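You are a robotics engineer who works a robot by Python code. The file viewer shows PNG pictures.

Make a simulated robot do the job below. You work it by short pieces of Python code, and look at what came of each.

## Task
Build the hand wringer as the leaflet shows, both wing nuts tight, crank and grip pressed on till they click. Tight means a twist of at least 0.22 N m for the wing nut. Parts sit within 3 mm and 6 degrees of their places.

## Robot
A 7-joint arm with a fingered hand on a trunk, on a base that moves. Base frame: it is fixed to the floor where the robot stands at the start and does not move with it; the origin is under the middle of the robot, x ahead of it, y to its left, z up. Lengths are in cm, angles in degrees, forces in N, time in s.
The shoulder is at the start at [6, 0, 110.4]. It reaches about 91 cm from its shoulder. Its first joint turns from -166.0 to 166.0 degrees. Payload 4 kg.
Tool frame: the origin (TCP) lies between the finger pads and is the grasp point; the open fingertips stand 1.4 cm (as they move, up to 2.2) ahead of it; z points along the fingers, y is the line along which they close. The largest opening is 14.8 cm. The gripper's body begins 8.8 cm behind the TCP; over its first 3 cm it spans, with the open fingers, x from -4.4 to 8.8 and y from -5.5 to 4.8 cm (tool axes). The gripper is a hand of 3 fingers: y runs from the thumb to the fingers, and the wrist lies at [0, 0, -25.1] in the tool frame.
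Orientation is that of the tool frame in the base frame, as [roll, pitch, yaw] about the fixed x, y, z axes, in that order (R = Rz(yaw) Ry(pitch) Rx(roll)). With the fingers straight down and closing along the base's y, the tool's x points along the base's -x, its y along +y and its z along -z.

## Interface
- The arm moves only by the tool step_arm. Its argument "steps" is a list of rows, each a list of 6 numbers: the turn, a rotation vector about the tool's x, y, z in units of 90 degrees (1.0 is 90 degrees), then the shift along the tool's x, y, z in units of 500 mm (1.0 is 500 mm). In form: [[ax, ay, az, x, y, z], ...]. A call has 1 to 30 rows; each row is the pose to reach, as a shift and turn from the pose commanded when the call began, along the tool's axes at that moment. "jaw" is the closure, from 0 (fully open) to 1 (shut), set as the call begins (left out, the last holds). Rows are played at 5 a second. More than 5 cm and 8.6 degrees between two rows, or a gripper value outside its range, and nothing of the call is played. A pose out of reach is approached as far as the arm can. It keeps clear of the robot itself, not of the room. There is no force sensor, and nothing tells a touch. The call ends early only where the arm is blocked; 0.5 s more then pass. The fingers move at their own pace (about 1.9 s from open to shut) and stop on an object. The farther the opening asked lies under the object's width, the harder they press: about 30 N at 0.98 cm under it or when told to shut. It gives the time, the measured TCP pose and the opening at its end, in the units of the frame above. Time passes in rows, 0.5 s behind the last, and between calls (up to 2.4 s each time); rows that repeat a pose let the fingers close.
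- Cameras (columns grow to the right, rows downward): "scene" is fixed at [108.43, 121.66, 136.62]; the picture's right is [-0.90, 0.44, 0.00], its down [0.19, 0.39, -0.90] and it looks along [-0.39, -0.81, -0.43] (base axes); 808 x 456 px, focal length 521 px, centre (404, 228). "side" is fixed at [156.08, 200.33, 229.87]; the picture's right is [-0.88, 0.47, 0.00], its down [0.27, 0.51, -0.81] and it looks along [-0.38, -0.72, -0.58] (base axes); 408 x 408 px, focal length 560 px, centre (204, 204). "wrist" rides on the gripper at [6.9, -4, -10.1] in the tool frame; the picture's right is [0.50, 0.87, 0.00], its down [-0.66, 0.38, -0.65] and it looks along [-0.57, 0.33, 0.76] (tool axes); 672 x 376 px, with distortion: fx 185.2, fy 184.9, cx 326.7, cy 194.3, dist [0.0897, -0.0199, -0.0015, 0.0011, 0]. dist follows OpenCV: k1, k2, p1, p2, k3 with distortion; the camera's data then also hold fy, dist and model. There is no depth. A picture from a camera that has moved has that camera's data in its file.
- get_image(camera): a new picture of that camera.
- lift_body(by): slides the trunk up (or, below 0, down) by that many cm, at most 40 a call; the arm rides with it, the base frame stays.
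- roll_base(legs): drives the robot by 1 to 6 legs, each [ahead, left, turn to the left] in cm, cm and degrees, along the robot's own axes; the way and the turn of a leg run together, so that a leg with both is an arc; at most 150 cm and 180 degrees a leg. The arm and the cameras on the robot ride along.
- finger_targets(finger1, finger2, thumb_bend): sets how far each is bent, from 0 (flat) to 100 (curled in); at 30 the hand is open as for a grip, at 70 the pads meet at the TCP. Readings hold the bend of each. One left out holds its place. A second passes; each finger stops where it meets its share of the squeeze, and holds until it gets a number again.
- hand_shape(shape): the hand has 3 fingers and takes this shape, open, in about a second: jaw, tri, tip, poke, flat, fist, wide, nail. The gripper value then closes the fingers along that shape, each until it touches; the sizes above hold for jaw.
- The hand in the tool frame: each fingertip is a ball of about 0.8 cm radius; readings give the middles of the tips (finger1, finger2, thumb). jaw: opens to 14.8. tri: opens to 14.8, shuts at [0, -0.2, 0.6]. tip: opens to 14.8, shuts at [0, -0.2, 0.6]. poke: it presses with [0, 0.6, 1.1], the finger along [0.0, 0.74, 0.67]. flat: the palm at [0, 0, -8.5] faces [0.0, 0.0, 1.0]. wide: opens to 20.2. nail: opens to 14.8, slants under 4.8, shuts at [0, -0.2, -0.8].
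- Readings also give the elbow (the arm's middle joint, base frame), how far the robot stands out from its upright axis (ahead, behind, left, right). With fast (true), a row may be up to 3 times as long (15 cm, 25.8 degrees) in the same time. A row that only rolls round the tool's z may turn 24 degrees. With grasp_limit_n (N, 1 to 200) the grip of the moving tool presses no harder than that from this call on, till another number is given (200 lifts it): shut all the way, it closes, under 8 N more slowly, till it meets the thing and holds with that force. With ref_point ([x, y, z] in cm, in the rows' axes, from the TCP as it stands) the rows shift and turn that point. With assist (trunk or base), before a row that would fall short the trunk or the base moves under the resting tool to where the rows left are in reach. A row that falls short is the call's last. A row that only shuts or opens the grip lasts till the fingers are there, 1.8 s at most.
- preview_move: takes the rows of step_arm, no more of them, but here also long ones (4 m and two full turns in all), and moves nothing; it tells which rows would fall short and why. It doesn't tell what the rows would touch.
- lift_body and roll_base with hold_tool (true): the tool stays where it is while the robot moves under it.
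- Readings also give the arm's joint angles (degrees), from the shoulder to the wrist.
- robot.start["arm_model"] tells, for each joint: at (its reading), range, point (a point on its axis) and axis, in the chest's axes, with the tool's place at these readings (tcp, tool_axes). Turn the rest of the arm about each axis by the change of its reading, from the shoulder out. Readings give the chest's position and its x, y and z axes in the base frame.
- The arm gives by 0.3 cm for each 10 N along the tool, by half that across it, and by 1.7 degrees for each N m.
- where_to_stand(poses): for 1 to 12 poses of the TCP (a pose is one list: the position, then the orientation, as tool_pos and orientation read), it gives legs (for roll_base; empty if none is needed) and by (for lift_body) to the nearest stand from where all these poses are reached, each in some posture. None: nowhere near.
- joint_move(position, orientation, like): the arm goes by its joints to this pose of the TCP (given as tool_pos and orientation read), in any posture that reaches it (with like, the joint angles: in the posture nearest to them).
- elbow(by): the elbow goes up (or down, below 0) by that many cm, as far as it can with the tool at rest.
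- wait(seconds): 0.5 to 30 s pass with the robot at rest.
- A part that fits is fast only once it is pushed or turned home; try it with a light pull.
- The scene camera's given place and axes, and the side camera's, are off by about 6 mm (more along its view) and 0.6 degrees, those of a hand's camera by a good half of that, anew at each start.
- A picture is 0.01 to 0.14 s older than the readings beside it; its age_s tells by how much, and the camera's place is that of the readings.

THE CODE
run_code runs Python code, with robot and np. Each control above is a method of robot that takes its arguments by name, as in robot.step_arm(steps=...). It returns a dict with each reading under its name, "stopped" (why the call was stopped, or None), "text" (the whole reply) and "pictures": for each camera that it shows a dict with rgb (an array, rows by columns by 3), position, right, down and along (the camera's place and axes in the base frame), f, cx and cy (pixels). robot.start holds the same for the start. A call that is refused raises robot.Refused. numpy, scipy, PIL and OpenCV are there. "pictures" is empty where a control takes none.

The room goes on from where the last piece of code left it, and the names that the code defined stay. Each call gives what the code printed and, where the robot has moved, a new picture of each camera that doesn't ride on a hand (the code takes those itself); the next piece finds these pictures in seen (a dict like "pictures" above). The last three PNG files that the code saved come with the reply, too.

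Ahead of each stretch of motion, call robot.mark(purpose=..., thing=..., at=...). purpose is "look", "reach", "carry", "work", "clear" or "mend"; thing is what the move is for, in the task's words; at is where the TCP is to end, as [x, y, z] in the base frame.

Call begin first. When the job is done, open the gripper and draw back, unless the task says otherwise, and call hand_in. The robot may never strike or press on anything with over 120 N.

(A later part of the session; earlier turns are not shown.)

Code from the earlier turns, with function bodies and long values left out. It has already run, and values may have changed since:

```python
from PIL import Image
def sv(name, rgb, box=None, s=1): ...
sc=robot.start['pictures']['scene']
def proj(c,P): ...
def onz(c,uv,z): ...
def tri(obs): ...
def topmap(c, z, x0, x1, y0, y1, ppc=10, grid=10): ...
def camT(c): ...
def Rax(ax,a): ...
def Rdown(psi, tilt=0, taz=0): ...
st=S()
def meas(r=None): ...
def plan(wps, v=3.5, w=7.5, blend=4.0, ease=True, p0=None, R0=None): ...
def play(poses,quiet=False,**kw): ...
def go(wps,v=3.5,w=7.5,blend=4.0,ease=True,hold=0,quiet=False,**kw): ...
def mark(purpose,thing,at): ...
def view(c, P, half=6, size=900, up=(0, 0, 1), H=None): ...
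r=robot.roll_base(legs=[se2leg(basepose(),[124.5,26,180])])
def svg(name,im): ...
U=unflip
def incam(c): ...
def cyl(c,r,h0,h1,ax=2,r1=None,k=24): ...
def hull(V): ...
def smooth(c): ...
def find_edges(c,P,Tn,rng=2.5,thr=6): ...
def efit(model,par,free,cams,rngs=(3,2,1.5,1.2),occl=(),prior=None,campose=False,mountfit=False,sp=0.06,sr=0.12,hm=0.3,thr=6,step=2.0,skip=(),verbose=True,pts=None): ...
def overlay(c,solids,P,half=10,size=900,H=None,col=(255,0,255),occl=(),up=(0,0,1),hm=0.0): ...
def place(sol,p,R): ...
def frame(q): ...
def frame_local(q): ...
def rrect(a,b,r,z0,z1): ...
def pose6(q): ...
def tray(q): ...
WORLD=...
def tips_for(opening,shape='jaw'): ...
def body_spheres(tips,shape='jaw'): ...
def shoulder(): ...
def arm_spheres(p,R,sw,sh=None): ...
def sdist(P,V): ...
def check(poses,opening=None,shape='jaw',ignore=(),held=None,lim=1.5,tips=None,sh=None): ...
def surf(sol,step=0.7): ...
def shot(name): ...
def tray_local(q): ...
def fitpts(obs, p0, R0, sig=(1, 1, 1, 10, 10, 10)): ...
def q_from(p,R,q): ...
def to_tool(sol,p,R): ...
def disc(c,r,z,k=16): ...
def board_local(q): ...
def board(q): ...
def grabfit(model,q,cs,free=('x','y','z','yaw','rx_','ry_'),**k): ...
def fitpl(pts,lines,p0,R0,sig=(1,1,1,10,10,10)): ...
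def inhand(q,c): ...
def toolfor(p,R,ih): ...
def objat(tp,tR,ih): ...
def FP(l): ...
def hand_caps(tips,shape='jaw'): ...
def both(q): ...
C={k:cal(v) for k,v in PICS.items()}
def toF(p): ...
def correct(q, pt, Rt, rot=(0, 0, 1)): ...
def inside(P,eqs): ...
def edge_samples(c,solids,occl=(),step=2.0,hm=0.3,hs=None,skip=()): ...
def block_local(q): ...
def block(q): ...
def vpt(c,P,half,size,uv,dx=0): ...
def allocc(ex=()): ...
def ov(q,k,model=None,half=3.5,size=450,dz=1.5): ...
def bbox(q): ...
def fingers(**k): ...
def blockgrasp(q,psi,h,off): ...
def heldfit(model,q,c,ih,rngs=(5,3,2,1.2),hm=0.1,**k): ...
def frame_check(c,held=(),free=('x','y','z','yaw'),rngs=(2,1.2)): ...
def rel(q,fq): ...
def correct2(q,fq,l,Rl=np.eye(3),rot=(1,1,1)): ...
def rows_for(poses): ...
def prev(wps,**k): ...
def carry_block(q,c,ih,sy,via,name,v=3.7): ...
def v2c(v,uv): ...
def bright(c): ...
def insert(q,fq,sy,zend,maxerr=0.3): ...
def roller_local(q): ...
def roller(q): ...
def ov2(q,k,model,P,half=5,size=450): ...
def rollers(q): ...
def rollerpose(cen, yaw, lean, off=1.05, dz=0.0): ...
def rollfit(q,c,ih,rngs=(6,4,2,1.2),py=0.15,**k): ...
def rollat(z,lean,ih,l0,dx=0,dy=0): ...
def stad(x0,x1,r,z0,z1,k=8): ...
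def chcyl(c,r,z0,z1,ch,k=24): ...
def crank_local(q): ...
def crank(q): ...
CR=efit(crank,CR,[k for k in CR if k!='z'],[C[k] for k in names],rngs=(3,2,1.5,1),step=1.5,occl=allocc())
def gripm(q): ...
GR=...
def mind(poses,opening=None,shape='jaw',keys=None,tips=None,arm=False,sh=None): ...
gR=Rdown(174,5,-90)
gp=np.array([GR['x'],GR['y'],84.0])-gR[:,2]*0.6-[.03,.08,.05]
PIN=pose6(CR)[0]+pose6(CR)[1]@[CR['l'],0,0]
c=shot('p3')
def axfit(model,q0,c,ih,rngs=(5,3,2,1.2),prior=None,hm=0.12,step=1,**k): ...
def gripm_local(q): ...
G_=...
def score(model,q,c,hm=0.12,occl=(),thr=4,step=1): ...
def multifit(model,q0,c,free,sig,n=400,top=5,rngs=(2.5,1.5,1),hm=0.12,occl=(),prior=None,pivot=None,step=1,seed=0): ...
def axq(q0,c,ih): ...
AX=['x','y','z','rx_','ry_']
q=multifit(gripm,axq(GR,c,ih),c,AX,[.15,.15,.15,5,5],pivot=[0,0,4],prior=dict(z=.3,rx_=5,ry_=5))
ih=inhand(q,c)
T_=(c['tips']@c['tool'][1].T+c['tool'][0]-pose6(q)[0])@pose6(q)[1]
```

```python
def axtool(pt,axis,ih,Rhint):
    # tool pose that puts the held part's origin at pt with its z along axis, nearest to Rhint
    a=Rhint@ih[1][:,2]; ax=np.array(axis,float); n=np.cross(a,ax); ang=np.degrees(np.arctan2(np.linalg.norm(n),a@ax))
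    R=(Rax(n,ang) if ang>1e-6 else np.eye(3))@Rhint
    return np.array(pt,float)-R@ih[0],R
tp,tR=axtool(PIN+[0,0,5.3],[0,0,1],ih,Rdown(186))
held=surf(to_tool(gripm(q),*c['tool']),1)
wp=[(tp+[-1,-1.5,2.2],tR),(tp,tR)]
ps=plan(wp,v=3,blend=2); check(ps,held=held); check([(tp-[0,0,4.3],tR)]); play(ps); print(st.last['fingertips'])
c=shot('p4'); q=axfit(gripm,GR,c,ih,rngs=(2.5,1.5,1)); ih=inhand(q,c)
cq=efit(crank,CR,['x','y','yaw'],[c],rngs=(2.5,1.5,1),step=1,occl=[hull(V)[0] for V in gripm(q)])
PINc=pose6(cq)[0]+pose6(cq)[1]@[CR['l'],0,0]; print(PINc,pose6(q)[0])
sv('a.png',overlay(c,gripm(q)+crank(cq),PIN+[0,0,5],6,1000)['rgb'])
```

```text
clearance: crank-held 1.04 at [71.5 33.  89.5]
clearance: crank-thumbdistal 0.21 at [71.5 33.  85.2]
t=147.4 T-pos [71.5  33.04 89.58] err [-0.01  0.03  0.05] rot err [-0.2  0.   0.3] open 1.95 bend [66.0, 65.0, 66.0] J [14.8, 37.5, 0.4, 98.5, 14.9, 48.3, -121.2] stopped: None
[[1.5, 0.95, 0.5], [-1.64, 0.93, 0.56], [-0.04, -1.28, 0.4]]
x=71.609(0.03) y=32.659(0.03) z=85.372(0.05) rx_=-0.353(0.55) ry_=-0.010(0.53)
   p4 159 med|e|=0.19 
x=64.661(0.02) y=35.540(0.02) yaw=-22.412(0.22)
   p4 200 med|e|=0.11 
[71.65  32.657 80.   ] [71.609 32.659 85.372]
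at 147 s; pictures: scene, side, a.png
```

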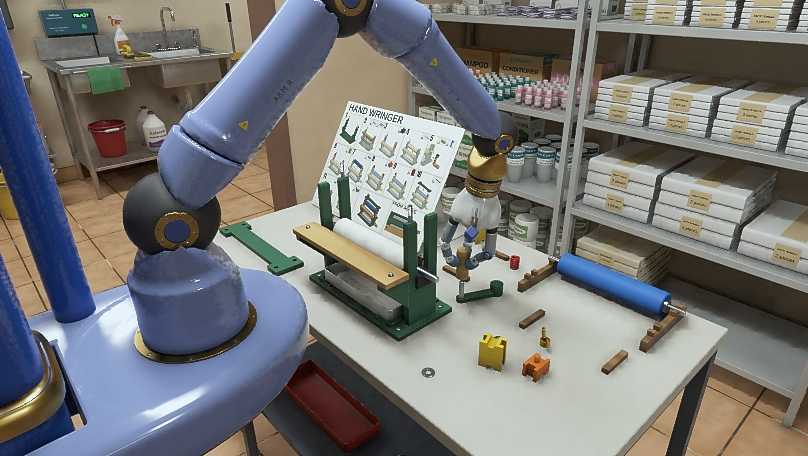

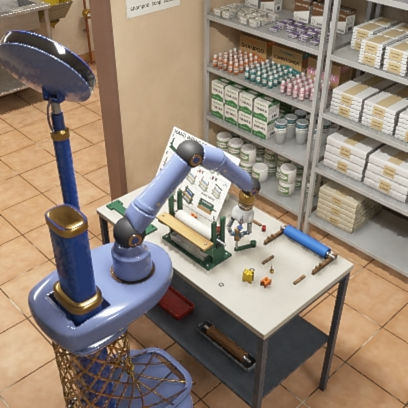

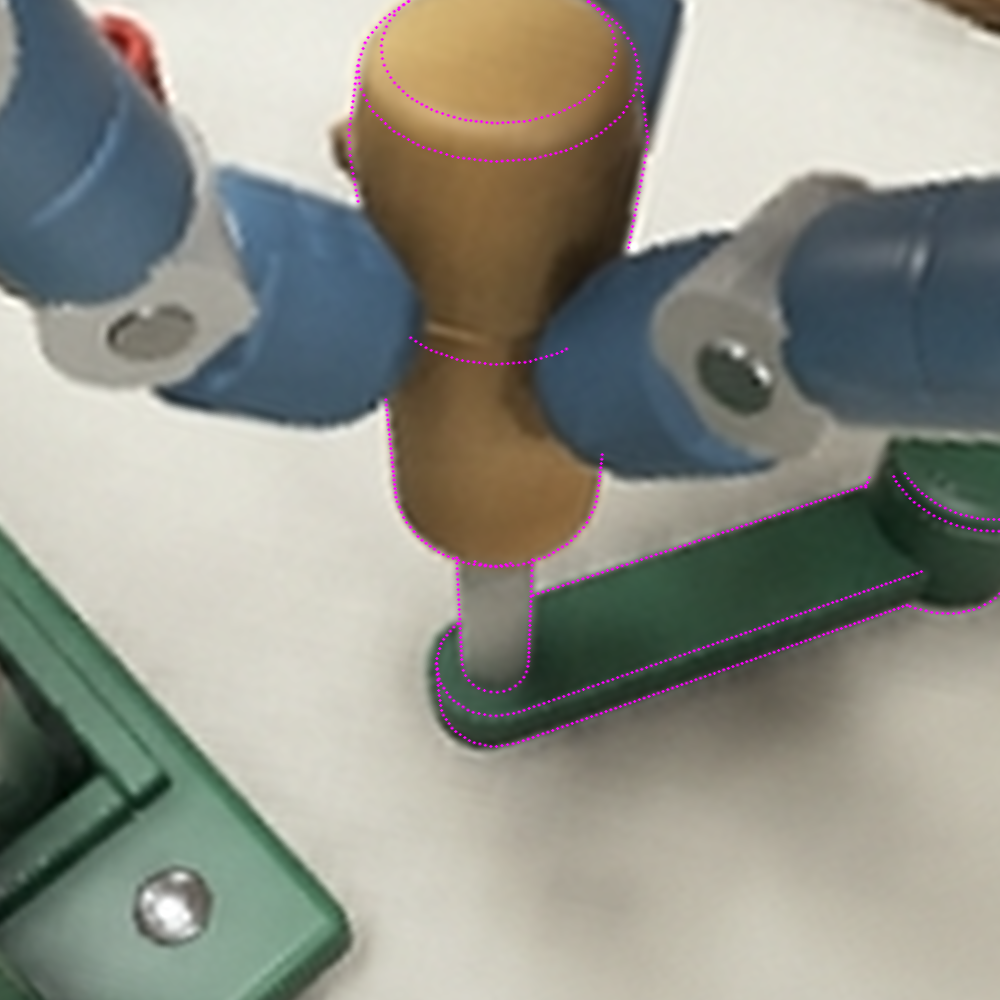

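```python
mark('work','grip',st.p-[0,0,4.4])
p0=st.p+[0.02,-0.03,0]
go([(p0-[0,0,2.2],None)],v=0.5,ease=False); print(st.last['fingertips'])
c=shot('p5'); q=axfit(gripm,GR,c,ih,rngs=(2.5,1.5,1))
if meas()[0][2]-st.p[2]<0.3:
    go([(p0-[0,0,4.0],None)],v=0.5,ease=False); print(st.last['fingertips'])
    c=shot('p6'); q=axfit(gripm,GR,c,ih,rngs=(2.5,1.5,1))
sv('a.png',overlay(c,gripm(q)+crank(cq),PIN+[0,0,3],6,900)['rgb'])
```

```text
t=148.6 T-pos [71.56 32.93 87.39] err [ 0.02 -0.04  0.06] rot err [-0.1  0.1  0.4] open 1.95 bend [66.0, 65.0, 66.0] J [15.0, 40.0, 0.8, 98.7, 15.1, 45.7, -121.6] stopped: None
[[1.5, 0.95, 0.5], [-1.57, 1.01, 0.59], [0.01, -1.16, 0.38]]
x=71.637(0.03) y=32.742(0.03) z=83.456(0.04) rx_=-1.941(0.37) ry_=1.385(0.33)
   p5 161 med|e|=0.21 
t=149.8 T-pos [71.54 32.99 85.65] err [0.01 0.01 0.12] rot err [-0.1  0.1  0.4] open 1.95 bend [66.0, 65.0, 66.0] J [15.3, 42.0, 1.2, 98.8, 15.2, 43.6, -122.1] stopped: None
[[1.5, 0.95, 0.5], [-1.57, 1.01, 0.59], [0.01, -1.16, 0.38]]
x=71.618(0.03) y=32.659(0.03) z=81.525(0.05) rx_=0.802(0.51) ry_=-0.802(0.48)
   p6 160 med|e|=0.18
at 150 s; pictures: scene, side, a.png
```

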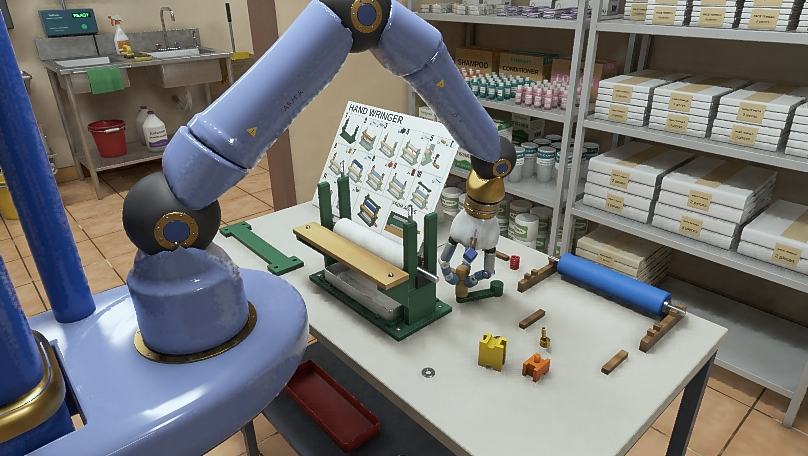

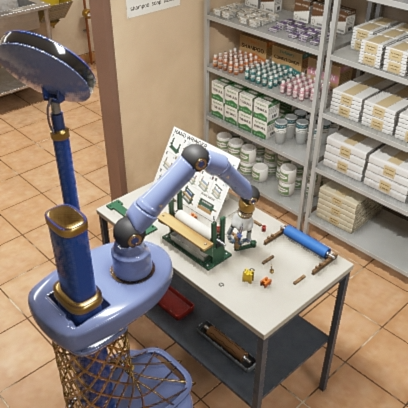

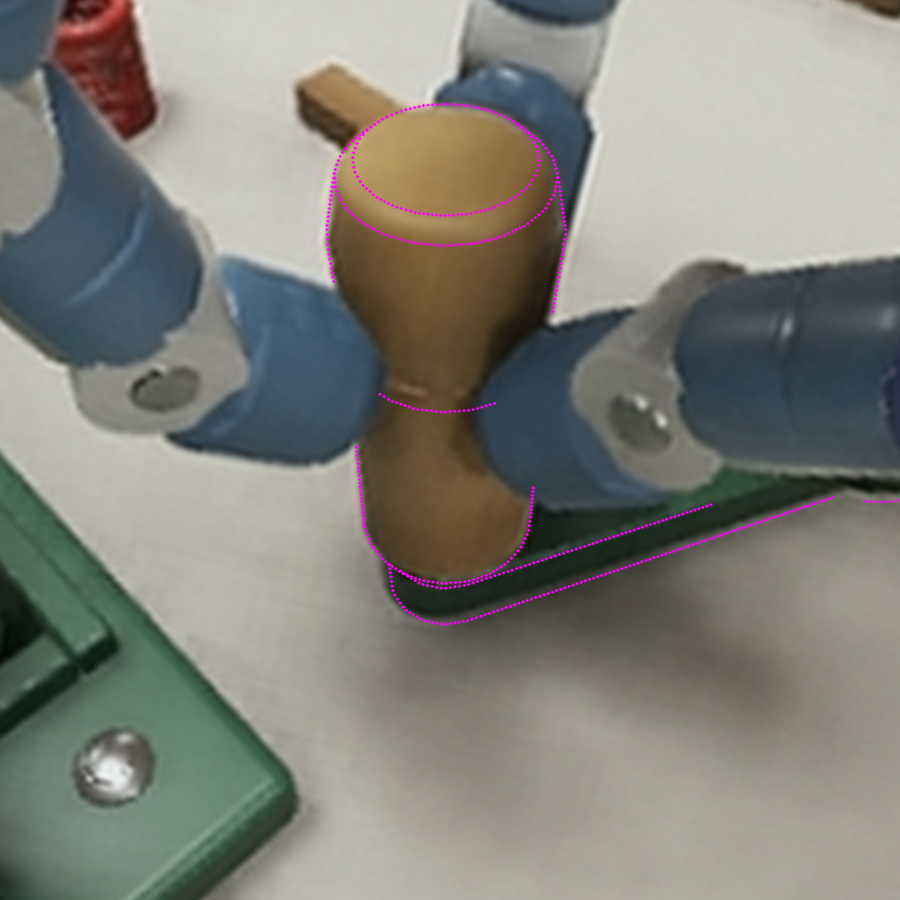

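```python
for i,dz in enumerate((4.6,5.1,5.6)):
    go([(p0-[0,0,dz],None)],v=0.3,ease=False); print(st.last['fingertips'],'F=%.0f N'%((meas()[0][2]-st.p[2]-.08)/0.03))
    c=shot('p7_%d'%i); q=axfit(gripm,GR,c,ih,rngs=(2.5,1.5,1)); ih=inhand(q,c)
    if meas()[0][2]-st.p[2]>1.0: break
sv('a.png',np.concatenate([view(C[k],PIN+[0,0,2.5],4,460)['rgb'] for k in C if k.startswith('p7_')],1))
```

```text
t=150.5 T-pos [71.52 33.05 85.1 ] err [-0.01  0.07  0.17] rot err [-0.1  0.2  0.4] open 1.97 bend [66.0, 65.0, 66.0] J [15.6, 42.5, 1.4, 98.9, 15.3, 42.9, -122.4] stopped: None
[[1.5, 0.95, 0.5], [-1.57, 1.01, 0.59], [0.01, -1.16, 0.38]] F=3 N
x=71.567(0.03) y=32.646(0.03) z=80.927(0.05) rx_=0.103(0.43) ry_=0.001(0.42)
   p7_0 158 med|e|=0.20 
t=151.2 T-pos [71.6  33.08 85.13] err [0.06 0.1  0.7 ] rot err [-0.1  0.5  0.3] open 2.02 bend [66.0, 65.0, 66.0] J [15.7, 42.7, 1.5, 98.9, 15.3, 42.5, -122.5] stopped: None
[[1.5, 0.95, 0.5], [-1.57, 1.01, 0.59], [0.01, -1.16, 0.38]] F=21 N
x=71.561(0.03) y=32.571(0.04) z=81.041(0.05) rx_=0.183(0.52) ry_=0.284(0.47)
   p7_1 155 med|e|=0.13 
t=152.1 T-pos [71.57 33.05 83.96] err [0.03 0.08 0.03] rot err [-0.1  0.1  0.4] open 1.58 bend [71.0, 71.0, 71.0] J [15.7, 43.9, 1.7, 98.9, 15.3, 41.6, -122.7] stopped: None
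[[0.91, 0.27, 0.09], [-0.89, 0.06, 0.1], [0.01, 0.16, -0.34]] F=-2 N
x=71.628(0.18) y=32.504(0.20) z=79.858(0.11) rx_=-0.091(1.36) ry_=-0.894(1.23)
   p7_2 80 med|e|=0.47
at 152 s; pictures: scene, side, a.png
```

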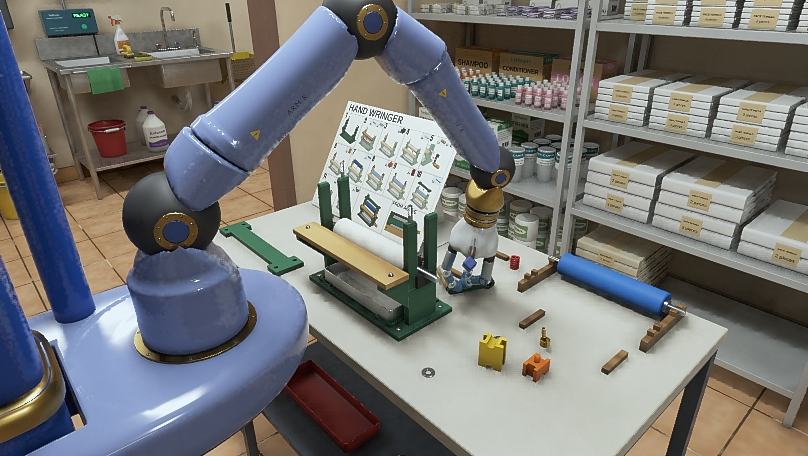

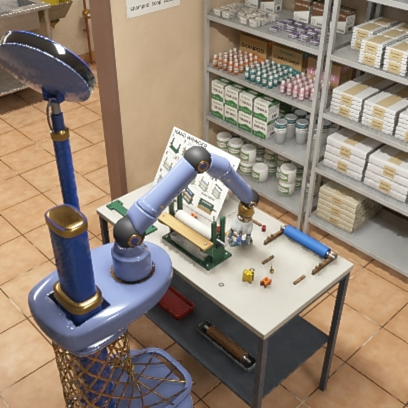

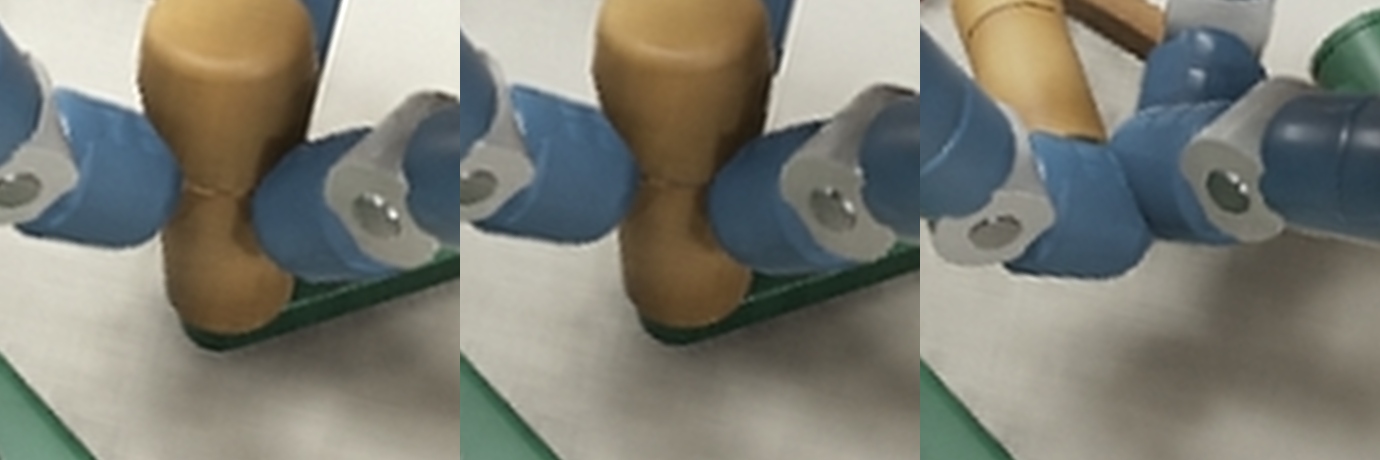

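```python
import inspect
c=shot('m0')
sv('m0',c['rgb'][::-1,::-1],s=2)
r=robot.get_image(camera='scene')
print(r.keys())
sc=r['pictures']['scene']
from PIL import Image
Image.fromarray(sc['rgb']).resize((1616,912),Image.LANCZOS).save('m0_scene.png')
print(st.p, st.last.get('joints'))
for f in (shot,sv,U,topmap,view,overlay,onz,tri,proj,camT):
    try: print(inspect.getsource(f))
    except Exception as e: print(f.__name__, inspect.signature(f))
```

```text
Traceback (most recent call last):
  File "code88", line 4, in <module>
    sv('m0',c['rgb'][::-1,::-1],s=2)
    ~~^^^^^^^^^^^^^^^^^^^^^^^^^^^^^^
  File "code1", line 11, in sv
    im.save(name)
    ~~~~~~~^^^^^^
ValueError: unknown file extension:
at 152 s; pictures: none, as the robot has not moved
```

```python
import inspect
sv('m0.png',c['rgb'][::-1,::-1],s=2)
r=robot.get_image(camera='scene')
sc=r['pictures']['scene']
from PIL import Image
Image.fromarray(sc['rgb']).resize((1616,912),Image.LANCZOS).save('m0_scene.png')
print(st.p, {k:v for k,v in st.last.items() if k not in('text','pictures')})
import types
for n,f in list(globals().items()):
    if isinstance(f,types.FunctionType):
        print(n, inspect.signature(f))
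```

```text
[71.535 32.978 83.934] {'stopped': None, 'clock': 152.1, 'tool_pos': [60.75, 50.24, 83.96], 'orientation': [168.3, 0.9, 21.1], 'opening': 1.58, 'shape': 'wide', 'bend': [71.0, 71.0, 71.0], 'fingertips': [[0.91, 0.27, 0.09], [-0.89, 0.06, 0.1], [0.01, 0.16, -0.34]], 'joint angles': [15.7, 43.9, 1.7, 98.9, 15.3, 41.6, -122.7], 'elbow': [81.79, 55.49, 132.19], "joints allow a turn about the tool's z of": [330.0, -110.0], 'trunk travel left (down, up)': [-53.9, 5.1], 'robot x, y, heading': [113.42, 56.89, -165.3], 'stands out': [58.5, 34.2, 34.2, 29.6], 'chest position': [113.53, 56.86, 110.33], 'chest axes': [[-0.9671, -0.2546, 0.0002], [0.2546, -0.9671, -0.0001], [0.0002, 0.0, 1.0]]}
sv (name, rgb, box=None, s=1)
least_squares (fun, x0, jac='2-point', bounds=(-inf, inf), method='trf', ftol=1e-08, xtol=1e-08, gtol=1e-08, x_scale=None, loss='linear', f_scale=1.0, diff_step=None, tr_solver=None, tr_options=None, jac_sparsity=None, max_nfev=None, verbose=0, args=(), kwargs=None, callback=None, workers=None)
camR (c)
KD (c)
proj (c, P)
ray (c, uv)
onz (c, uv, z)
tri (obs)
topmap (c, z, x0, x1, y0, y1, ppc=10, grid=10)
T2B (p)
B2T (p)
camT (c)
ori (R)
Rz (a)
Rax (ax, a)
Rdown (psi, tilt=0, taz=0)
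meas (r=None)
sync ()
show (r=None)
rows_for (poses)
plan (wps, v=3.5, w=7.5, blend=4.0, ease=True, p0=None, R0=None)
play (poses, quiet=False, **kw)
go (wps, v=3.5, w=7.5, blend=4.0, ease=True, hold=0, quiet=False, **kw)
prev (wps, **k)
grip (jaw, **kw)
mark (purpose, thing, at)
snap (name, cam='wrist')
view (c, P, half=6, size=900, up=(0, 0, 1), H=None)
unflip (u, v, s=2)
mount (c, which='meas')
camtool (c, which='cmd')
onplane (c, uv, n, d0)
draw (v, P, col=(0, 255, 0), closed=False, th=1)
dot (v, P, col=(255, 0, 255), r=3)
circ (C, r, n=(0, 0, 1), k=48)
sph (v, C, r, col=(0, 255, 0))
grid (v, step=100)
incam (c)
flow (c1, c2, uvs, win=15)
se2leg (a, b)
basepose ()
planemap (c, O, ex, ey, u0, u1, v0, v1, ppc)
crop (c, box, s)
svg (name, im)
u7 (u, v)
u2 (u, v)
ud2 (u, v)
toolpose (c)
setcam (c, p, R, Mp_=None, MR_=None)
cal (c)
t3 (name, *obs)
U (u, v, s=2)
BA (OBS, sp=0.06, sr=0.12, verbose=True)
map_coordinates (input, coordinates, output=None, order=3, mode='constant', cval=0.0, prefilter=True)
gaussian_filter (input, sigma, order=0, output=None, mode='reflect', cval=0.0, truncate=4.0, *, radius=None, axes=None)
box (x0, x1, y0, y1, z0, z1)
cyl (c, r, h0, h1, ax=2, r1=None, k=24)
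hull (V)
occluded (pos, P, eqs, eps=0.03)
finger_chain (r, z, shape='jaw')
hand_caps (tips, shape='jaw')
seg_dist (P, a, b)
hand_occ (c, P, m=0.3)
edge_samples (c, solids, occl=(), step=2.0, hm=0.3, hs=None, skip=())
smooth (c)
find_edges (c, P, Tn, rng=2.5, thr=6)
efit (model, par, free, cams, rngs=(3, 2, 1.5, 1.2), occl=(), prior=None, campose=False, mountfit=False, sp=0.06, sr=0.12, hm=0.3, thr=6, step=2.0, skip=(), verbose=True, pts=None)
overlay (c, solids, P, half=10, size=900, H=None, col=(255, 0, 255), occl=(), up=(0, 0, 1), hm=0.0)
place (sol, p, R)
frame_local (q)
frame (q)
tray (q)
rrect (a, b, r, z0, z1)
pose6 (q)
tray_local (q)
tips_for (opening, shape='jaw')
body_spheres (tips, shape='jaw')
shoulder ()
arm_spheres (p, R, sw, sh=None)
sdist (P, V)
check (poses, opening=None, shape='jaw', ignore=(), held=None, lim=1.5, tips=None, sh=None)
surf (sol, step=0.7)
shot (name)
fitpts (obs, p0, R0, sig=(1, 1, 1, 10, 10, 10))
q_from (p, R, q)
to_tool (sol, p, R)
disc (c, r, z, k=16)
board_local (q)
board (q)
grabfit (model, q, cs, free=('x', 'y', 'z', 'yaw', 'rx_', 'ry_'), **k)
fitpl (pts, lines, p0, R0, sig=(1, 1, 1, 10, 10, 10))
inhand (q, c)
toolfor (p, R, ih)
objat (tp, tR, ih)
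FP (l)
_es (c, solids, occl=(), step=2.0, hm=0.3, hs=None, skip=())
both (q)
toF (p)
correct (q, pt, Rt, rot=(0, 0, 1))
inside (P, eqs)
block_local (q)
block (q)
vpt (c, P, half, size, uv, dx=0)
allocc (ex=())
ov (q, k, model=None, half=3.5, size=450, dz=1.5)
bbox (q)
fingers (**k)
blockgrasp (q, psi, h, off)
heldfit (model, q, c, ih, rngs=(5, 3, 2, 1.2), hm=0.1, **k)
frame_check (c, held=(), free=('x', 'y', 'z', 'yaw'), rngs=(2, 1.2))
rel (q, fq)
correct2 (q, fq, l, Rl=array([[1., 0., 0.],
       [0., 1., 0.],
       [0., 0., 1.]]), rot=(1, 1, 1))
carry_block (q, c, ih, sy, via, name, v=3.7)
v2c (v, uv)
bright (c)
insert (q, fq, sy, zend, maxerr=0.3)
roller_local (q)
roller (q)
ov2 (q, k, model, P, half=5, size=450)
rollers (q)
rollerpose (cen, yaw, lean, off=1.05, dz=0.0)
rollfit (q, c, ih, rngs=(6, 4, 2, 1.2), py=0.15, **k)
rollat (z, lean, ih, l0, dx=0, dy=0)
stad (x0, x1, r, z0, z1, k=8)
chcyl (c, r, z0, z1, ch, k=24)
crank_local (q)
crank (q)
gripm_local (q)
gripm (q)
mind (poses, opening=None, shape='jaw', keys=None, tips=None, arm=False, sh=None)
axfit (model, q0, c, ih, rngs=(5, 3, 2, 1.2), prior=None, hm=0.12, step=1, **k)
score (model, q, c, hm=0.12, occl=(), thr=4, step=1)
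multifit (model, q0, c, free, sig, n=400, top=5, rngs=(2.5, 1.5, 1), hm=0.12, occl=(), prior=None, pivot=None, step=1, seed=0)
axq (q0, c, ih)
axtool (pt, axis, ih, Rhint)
at 152 s; pictures: m0.png, m0_scene.png
```

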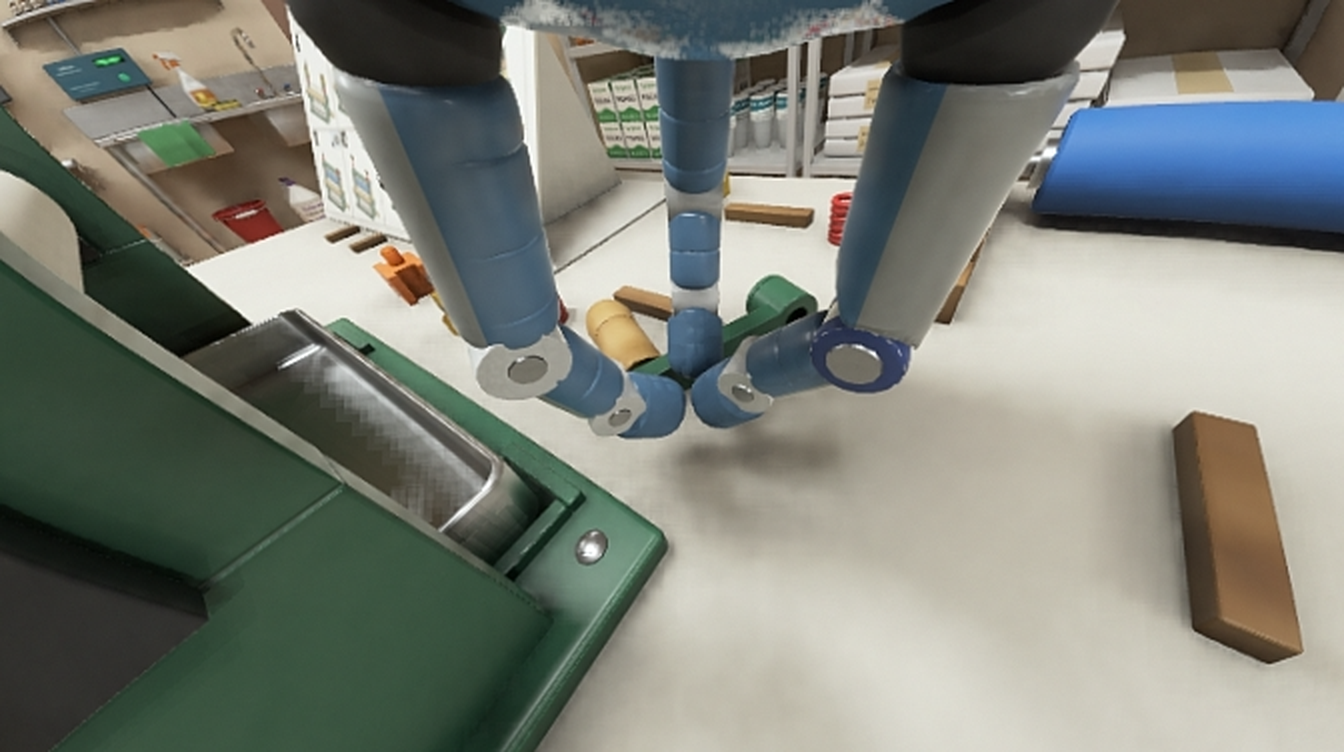

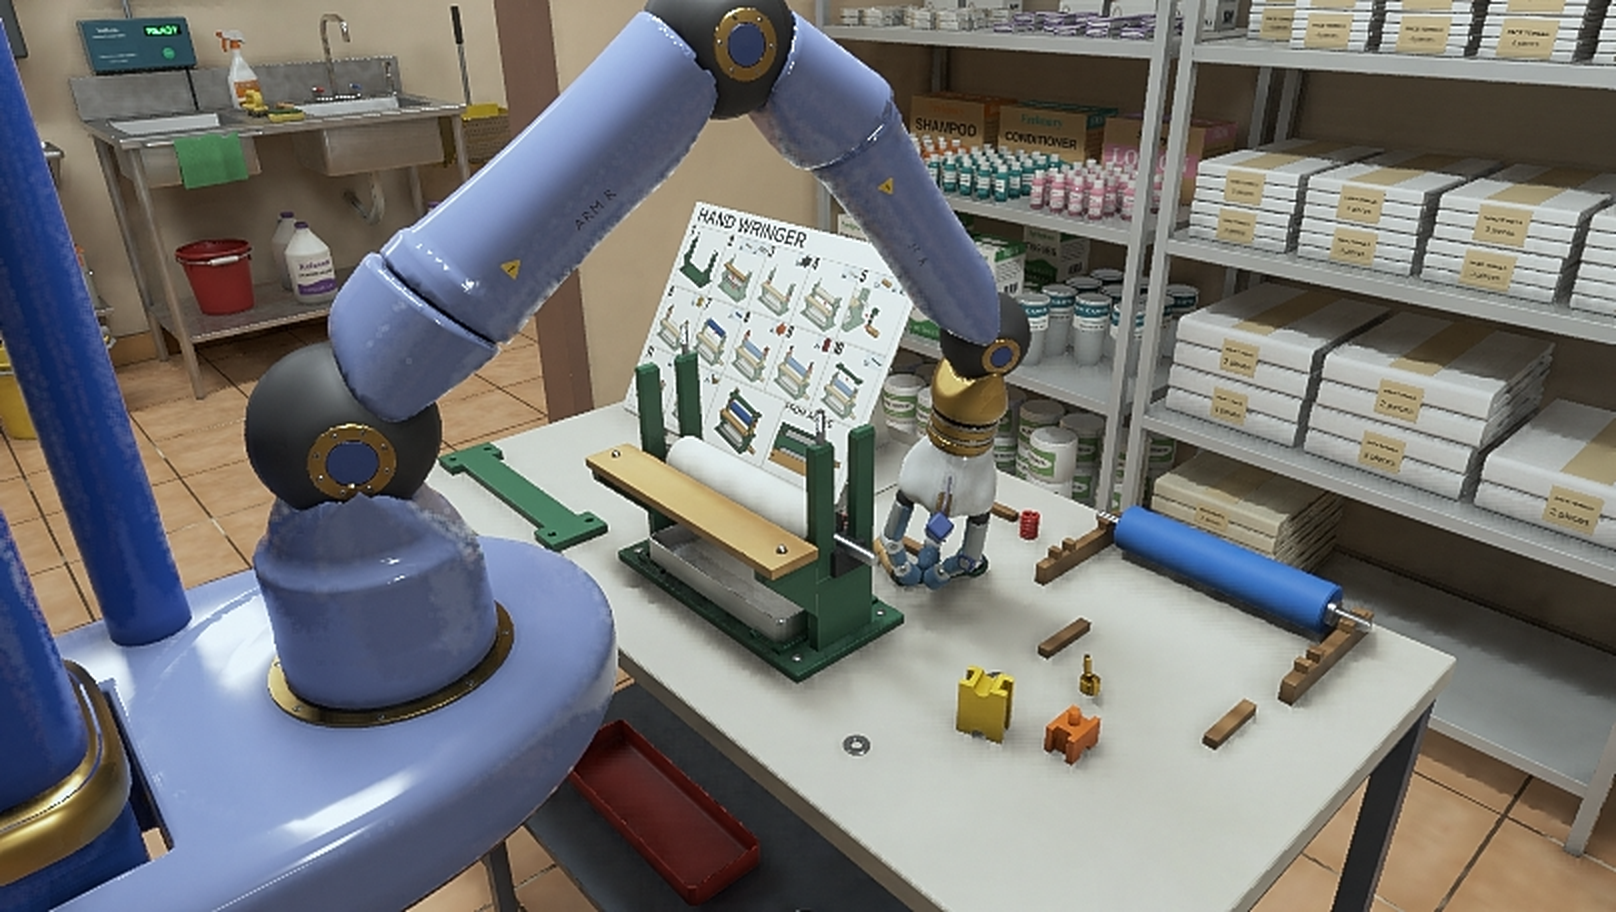

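```python
sv('z1.png',c['rgb'][::-1,::-1],box=(270,110,450,230),s=7)
print(CR,GR)
print(WORLD.keys())
for nm,uv,z in [('hubbore',(797,308),81.3),('gripend',(606,318),81.2),('gripbot',(645,358),81.2)]:
    print(nm,onz(c,U(*uv),z))
import dis
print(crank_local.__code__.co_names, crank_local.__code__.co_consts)
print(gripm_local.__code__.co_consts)
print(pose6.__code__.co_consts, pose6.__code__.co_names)
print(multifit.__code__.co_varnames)
```

```text
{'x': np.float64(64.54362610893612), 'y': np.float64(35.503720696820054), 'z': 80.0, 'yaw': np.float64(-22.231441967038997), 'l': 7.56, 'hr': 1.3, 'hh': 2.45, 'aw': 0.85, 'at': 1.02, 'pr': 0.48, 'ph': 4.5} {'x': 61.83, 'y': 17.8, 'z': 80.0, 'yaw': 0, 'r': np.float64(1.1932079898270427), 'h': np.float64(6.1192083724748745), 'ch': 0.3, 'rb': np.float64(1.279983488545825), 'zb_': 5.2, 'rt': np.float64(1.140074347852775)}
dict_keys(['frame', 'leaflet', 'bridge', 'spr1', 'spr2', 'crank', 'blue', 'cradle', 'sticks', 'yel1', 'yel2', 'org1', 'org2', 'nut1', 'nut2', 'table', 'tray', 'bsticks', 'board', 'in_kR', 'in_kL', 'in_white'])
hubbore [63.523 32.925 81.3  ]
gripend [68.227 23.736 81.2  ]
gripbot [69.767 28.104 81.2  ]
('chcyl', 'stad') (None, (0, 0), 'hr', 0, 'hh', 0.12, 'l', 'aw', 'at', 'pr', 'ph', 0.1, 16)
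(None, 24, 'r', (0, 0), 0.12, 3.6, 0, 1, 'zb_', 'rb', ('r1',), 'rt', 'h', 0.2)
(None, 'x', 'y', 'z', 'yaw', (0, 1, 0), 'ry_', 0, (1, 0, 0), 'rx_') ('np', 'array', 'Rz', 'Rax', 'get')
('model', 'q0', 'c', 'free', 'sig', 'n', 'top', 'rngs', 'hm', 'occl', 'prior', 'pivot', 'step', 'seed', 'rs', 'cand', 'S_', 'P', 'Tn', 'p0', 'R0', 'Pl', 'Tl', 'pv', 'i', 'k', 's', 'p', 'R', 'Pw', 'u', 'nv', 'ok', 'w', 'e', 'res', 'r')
at 152 s; pictures: z1.png
```

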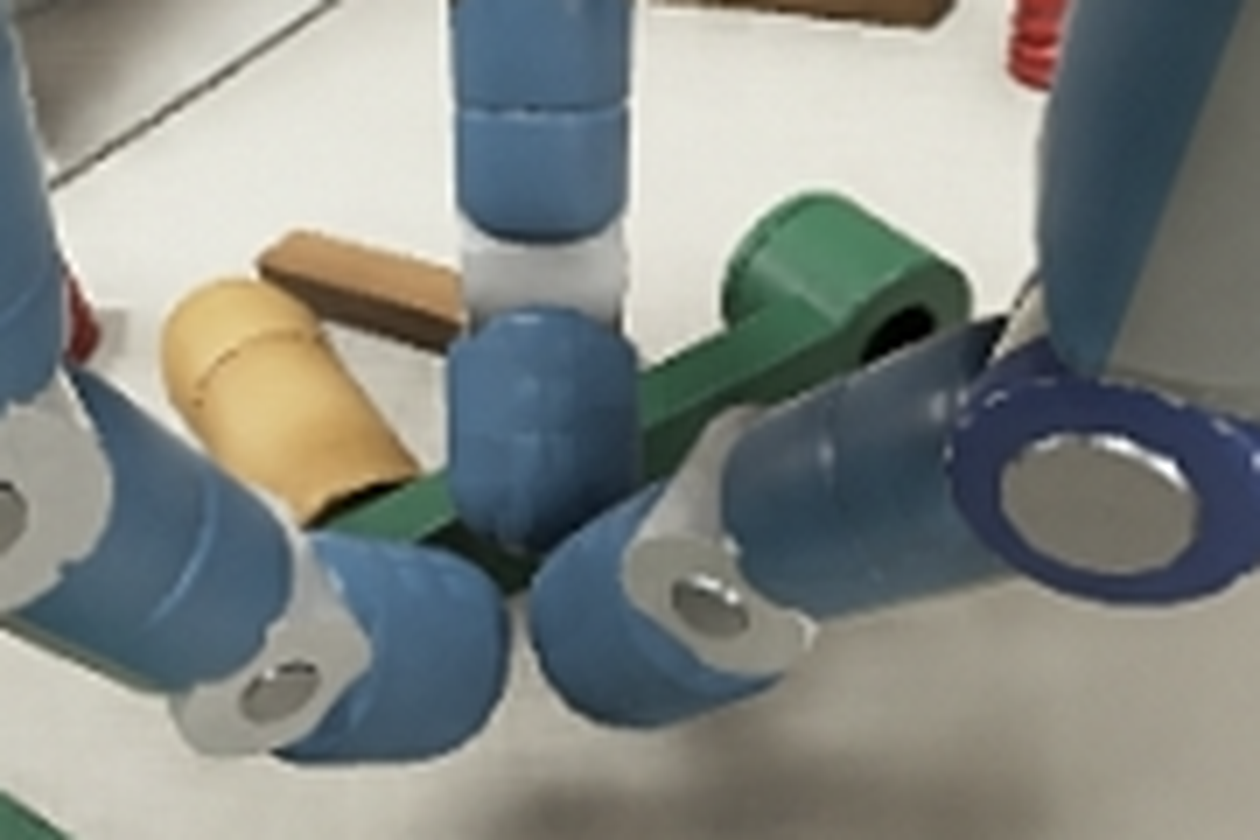

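```python
def cg_local(q):
    s=crank_local({**CR,'ph':1.5})
    g=place(gripm_local(GR),np.array([q.get('l',7.56),0,1.02+q.get('gap',0.0)]),np.eye(3))
    return s+g
def cg(q):
    p,R=pose6(q); return place(cg_local(q),p,R)
q0=dict(x=63.5,y=32.9,z=81.3,yaw=-30,rx_=90,ry_=0.5,gap=0.05)
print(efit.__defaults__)
res=multifit(cg,q0,c,('x','y','yaw'),(0.4,0.4,4),n=300)
print(res if not isinstance(res,(list,tuple)) else res[:2])
```

```text
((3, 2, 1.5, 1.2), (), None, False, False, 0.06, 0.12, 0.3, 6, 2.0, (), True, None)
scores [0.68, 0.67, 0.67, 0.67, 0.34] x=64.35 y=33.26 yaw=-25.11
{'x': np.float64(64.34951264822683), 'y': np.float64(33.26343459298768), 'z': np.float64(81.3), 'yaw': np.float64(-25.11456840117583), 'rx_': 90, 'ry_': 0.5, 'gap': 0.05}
at 152 s; pictures: none, as the robot has not moved
```

```python
CG=res
o=overlay(c,cg(CG),np.array([66.5,29,81.3]),half=7,size=900,hm=0.1)
svg('o1.png',o)
p,R=pose6(CG)
WORLD['crank']=cg(CG)
def gripgrasp(q,psi_off,lean,zl=4.4,off=0.55):
    p,R=pose6(q); ax=R[:,2]; az=np.degrees(np.arctan2(ax[1],ax[0]))
    Rt=Rdown(az+psi_off,lean,az)
    cen=p+R@np.array([7.56,0,zl])
    return cen-0.6*Rt[:,2]+off*Rt[:,1],Rt
for po in (0,180):
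  for lean in (0,10,20):
    pt,Rt=gripgrasp(CG,po,lean)
    print(po,lean,pt.round(2),'z axis',Rt[:,2].round(2))
    print(mind([(pt,Rt)],opening=5.0,shape='jaw'))
```

```text
Traceback (most recent call last):
  File "code92", line 4, in <module>
    svg('o1.png',o)
    ~~~^^^^^^^^^^^^
  File "code26", line 9, in svg
    v=dict(rgb=np.ascontiguousarray(im).copy()); grid(v); sv(name,v['rgb'])
                                                 ~~~~^^^
  File "code13", line 15, in grid
    im=v['rgb']; H,W=im.shape[:2]
                 ^^^
ValueError: not enough values to unpack (expected 2, got 1)
at 152 s; pictures: none, as the robot has not moved
```

```python
print(type(o), o.keys() if isinstance(o,dict) else len(o))
sv('o1.png',o['rgb'])
p,R=pose6(CG)
WORLD['crank']=cg(CG)
def gripgrasp(q,psi_off,lean,zl=4.4,off=0.55):
    p,R=pose6(q); ax=R[:,2]; az=np.degrees(np.arctan2(ax[1],ax[0]))
    Rt=Rdown(az+psi_off,lean,az)
    cen=p+R@np.array([7.56,0,zl])
    return cen-0.6*Rt[:,2]+off*Rt[:,1],Rt
for po in (0,180):
  for lean in (0,10,20):
    pt,Rt=gripgrasp(CG,po,lean)
    print(po,lean,pt.round(2),'z axis',Rt[:,2].round(2))
    print(mind([(pt,Rt)],opening=5.0,shape='jaw'))
print(Rdown(186,12,90)[:,2], st.R[:,2])
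for op in (0,1,2,2.4,3,4,5,6,8): print(op,np.round(tips_for(op,'jaw'),2).tolist())
```

```text
<class 'dict'> dict_keys(['position', 'right', 'down', 'along', 'f', 'cx', 'cy', 'rgb', 'src'])
0 0 [69.83 25.84 81.83] z axis [ 0.  0. -1.]
Traceback (most recent call last):
  File "code93", line 15, in <module>
    print(mind([(pt,Rt)],opening=5.0,shape='jaw'))
          ~~~~^^^^^^^^^^^^^^^^^^^^^^^^^^^^^^^^^^^
  File "code79", line 14, in mind
    for k in keys:
             ^^^^
TypeError: 'NoneType' object is not iterable
at 152 s; pictures: o1.png
```

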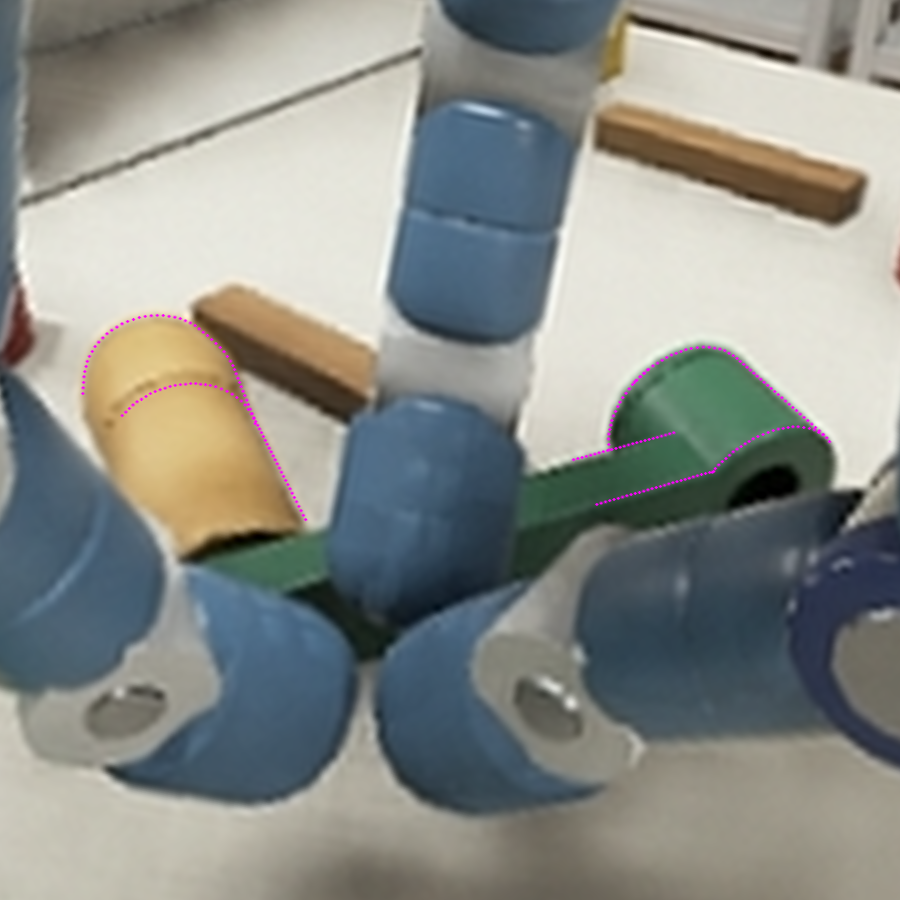

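```python
K=['frame','tray','board','leaflet','spr2','spr1','nut2','bsticks','sticks','table','crank','in_white']
for po in (0,180):
  for lean in (0,10,20):
    pt,Rt=gripgrasp(CG,po,lean)
    print(po,lean,pt.round(2),'z axis',Rt[:,2].round(2))
    print('  ',mind([(pt,Rt)],opening=5.0,shape='jaw',keys=K))
print(Rdown(186,12,90)[:,2], st.R[:,2])
for op in (0,1,2,2.4,3,4,5,6,8): print(op,np.round(tips_for(op,'jaw'),2).tolist())
bs=body_spheres(tips_for(3,'jaw'))
print(type(bs), np.round(np.array(bs[0] if isinstance(bs,tuple) else [np.r_[a,b] for a,b in bs]),1) )
```

```text
0 0 [69.83 25.84 81.83] z axis [ 0.  0. -1.]
   (0.15, 'bsticks', 'thumbdistal')
0 10 [69.87 25.93 81.82] z axis [-0.07 -0.16 -0.98]
   (-0.08, 'table', 'f1distal')
0 20 [69.91 26.02 81.8 ] z axis [-0.15 -0.31 -0.94]
   (-0.56, 'table', 'f1distal')
180 0 [68.83 26.3  81.83] z axis [ 0.  0. -1.]
   (-0.78, 'crank', 'f2distal')
180 10 [68.87 26.4  81.82] z axis [-0.07 -0.16 -0.98]
   (-0.98, 'crank', 'f2distal')
180 20 [68.92 26.49 81.8 ] z axis [-0.15 -0.31 -0.94]
   (-1.33, 'crank', 'f2distal')
[ 0.     0.208 -0.978] [ 0.007 -0.202 -0.979]
0 [[0.69, 0.4, 0.6], [-0.69, 0.4, 0.6], [0.0, -0.8, 0.6]]
1 [[1.13, 0.65, 0.6], [-1.13, 0.65, 0.6], [0.0, -1.3, 0.6]]
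2 [[1.56, 0.9, 0.6], [-1.56, 0.9, 0.6], [0.0, -1.8, 0.6]]
2.4 [[1.73, 1.0, 0.6], [-1.73, 1.0, 0.6], [0.0, -2.0, 0.6]]
3 [[1.99, 1.15, 0.6], [-1.99, 1.15, 0.6], [0.0, -2.3, 0.6]]
4 [[2.42, 1.4, 0.6], [-2.42, 1.4, 0.6], [0.0, -2.8, 0.6]]
5 [[2.86, 1.65, 0.6], [-2.86, 1.65, 0.6], [0.0, -3.3, 0.6]]
6 [[3.29, 1.9, 0.6], [-3.29, 1.9, 0.6], [0.0, -3.8, 0.6]]
8 [[4.16, 2.4, 0.6], [-4.16, 2.4, 0.6], [0.0, -4.8, 0.6]]
<class 'tuple'> [[  3.2   1.8  -8.9]
 [  3.6   2.1  -7.7]
 [  3.9   2.3  -6.6]
 [  4.3   2.5  -5.4]
 [  4.6   2.7  -4.2]
 [  4.6   2.7  -4.2]
 [  4.6   2.7  -4.2]
 [  4.3   2.5  -3.5]
 [  3.9   2.3  -2.7]
 [  3.6   2.1  -1.9]
 [  3.2   1.8  -1.2]
 [  3.2   1.8  -1.2]
 [  2.9   1.7  -0.7]
 [  2.6   1.5  -0.3]
 [  2.3   1.3   0.2]
 [  2.    1.2   0.6]
 [ -3.2   1.8  -8.9]
 [ -3.6   2.1  -7.7]
 [ -3.9   2.3  -6.6]
 [ -4.3   2.5  -5.4]
 [ -4.6   2.7  -4.2]
 [ -4.6   2.7  -4.2]
 [ -4.6   2.7  -4.2]
 [ -4.3   2.5  -3.5]
 [ -3.9   2.3  -2.7]
 [ -3.6   2.1  -1.9]
 [ -3.2   1.8  -1.2]
 [ -3.2   1.8  -1.2]
 [ -2.9   1.7  -0.7]
 [ -2.6   1.5  -0.3]
 [ -2.3   1.3   0.2]
 [ -2.    1.2   0.6]
 [  0.   -3.7  -8.9]
 [  0.   -4.1  -7.7]
 [  0.   -4.5  -6.6]
 [  0.   -5.   -5.4]
 [  0.   -5.4  -4.2]
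 [  0.   -5.4  -4.2]
 [  0.   -5.4  -4.2]
 [  0.   -4.9  -3.5]
 [  0.   -4.5  -2.7]
 [  0.   -4.1  -1.9]
 [  0.   -3.7  -1.2]
 [  0.   -3.7  -1.2]
 [  0.   -3.3  -0.7]
 [  0.   -3.   -0.3]
 [  0.   -2.6   0.2]
 [  0.   -2.3   0.6]
 [  2.7   1.6 -10.4]
 [  1.9   1.1 -12.5]
 [ -2.7   1.6 -10.4]
 [ -1.9   1.1 -12.5]
 [  0.   -3.1 -10.4]
 [  0.   -2.2 -12.5]
 [  2.3   0.  -10.3]
 [  1.2   2.  -10.3]
 [ -1.1   2.  -10.3]
 [ -2.3   0.  -10.3]
 [ -1.2  -2.  -10.3]
 [  1.2  -2.  -10.3]
 [  0.    0.  -14. ]
 [  0.    0.  -17. ]
 [  0.    0.  -20. ]
 [  0.    0.  -22.5]
 [  0.    0.  -25.1]
 [  7.4  -4.2 -10.8]
 [  5.   -2.9 -11. ]
 [  6.3  -3.6 -13. ]]
at 152 s; pictures: none, as the robot has not moved
```

```python
pt,Rt=gripgrasp(CG,0,0,zl=4.4,off=0.5)
pre=pt+np.array([0,0,3.8])
wps=[(st.p+np.array([-0.3,-0.5,2.6]),None),(pre,Rt)]
ps=plan(wps,v=2.0,w=7.5,blend=2.0)
print(len(ps), mind(ps[1:],opening=4.2,shape='jaw',keys=K,arm=True))
if prev(wps,v=2.0,w=7.5,blend=2.0):
    mark('mend','crank with grip, tipped over',pre)
    go(wps,v=2.0,w=7.5,blend=2.0,jaw=1-4.2/20.2)
    c=shot('m1'); sv('m1.png',c['rgb'][::-1,::-1],s=2)
    print(st.last['fingertips'],st.last['joint angles'])
    CG1=multifit(cg,CG,c,('x','y','yaw'),(0.2,0.2,2),n=200)
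    o=overlay(c,cg(CG1),np.array([67.5,29.5,81.3]),half=6,size=1000,hm=0.1); sv('o1.png',o['rgb'])
```

```text
11 (1.38, 'frame', 'f1knuckle')
every row is in reach
t=155.2 T-pos [69.75 25.87 85.67] err [-0.03  0.01  0.04] rot err [-0.  -0.   0.2] open 4.13 bend [59.0, 59.0, 59.0] J [5.1, 41.5, 7.1, 98.9, -7.3, 40.0, -149.4] stopped: None
[[2.46, 1.5, 0.56], [-2.53, 1.48, 0.66], [0.03, -2.86, 0.62]] [5.1, 41.5, 7.1, 98.9, -7.3, 40.0, -149.4]
scores [0.35, 0.35, 0.32, 0.32, 0.32] x=64.31 y=33.25 yaw=-25.66
at 155 s; pictures: scene, side, m1.png, o1.png
```

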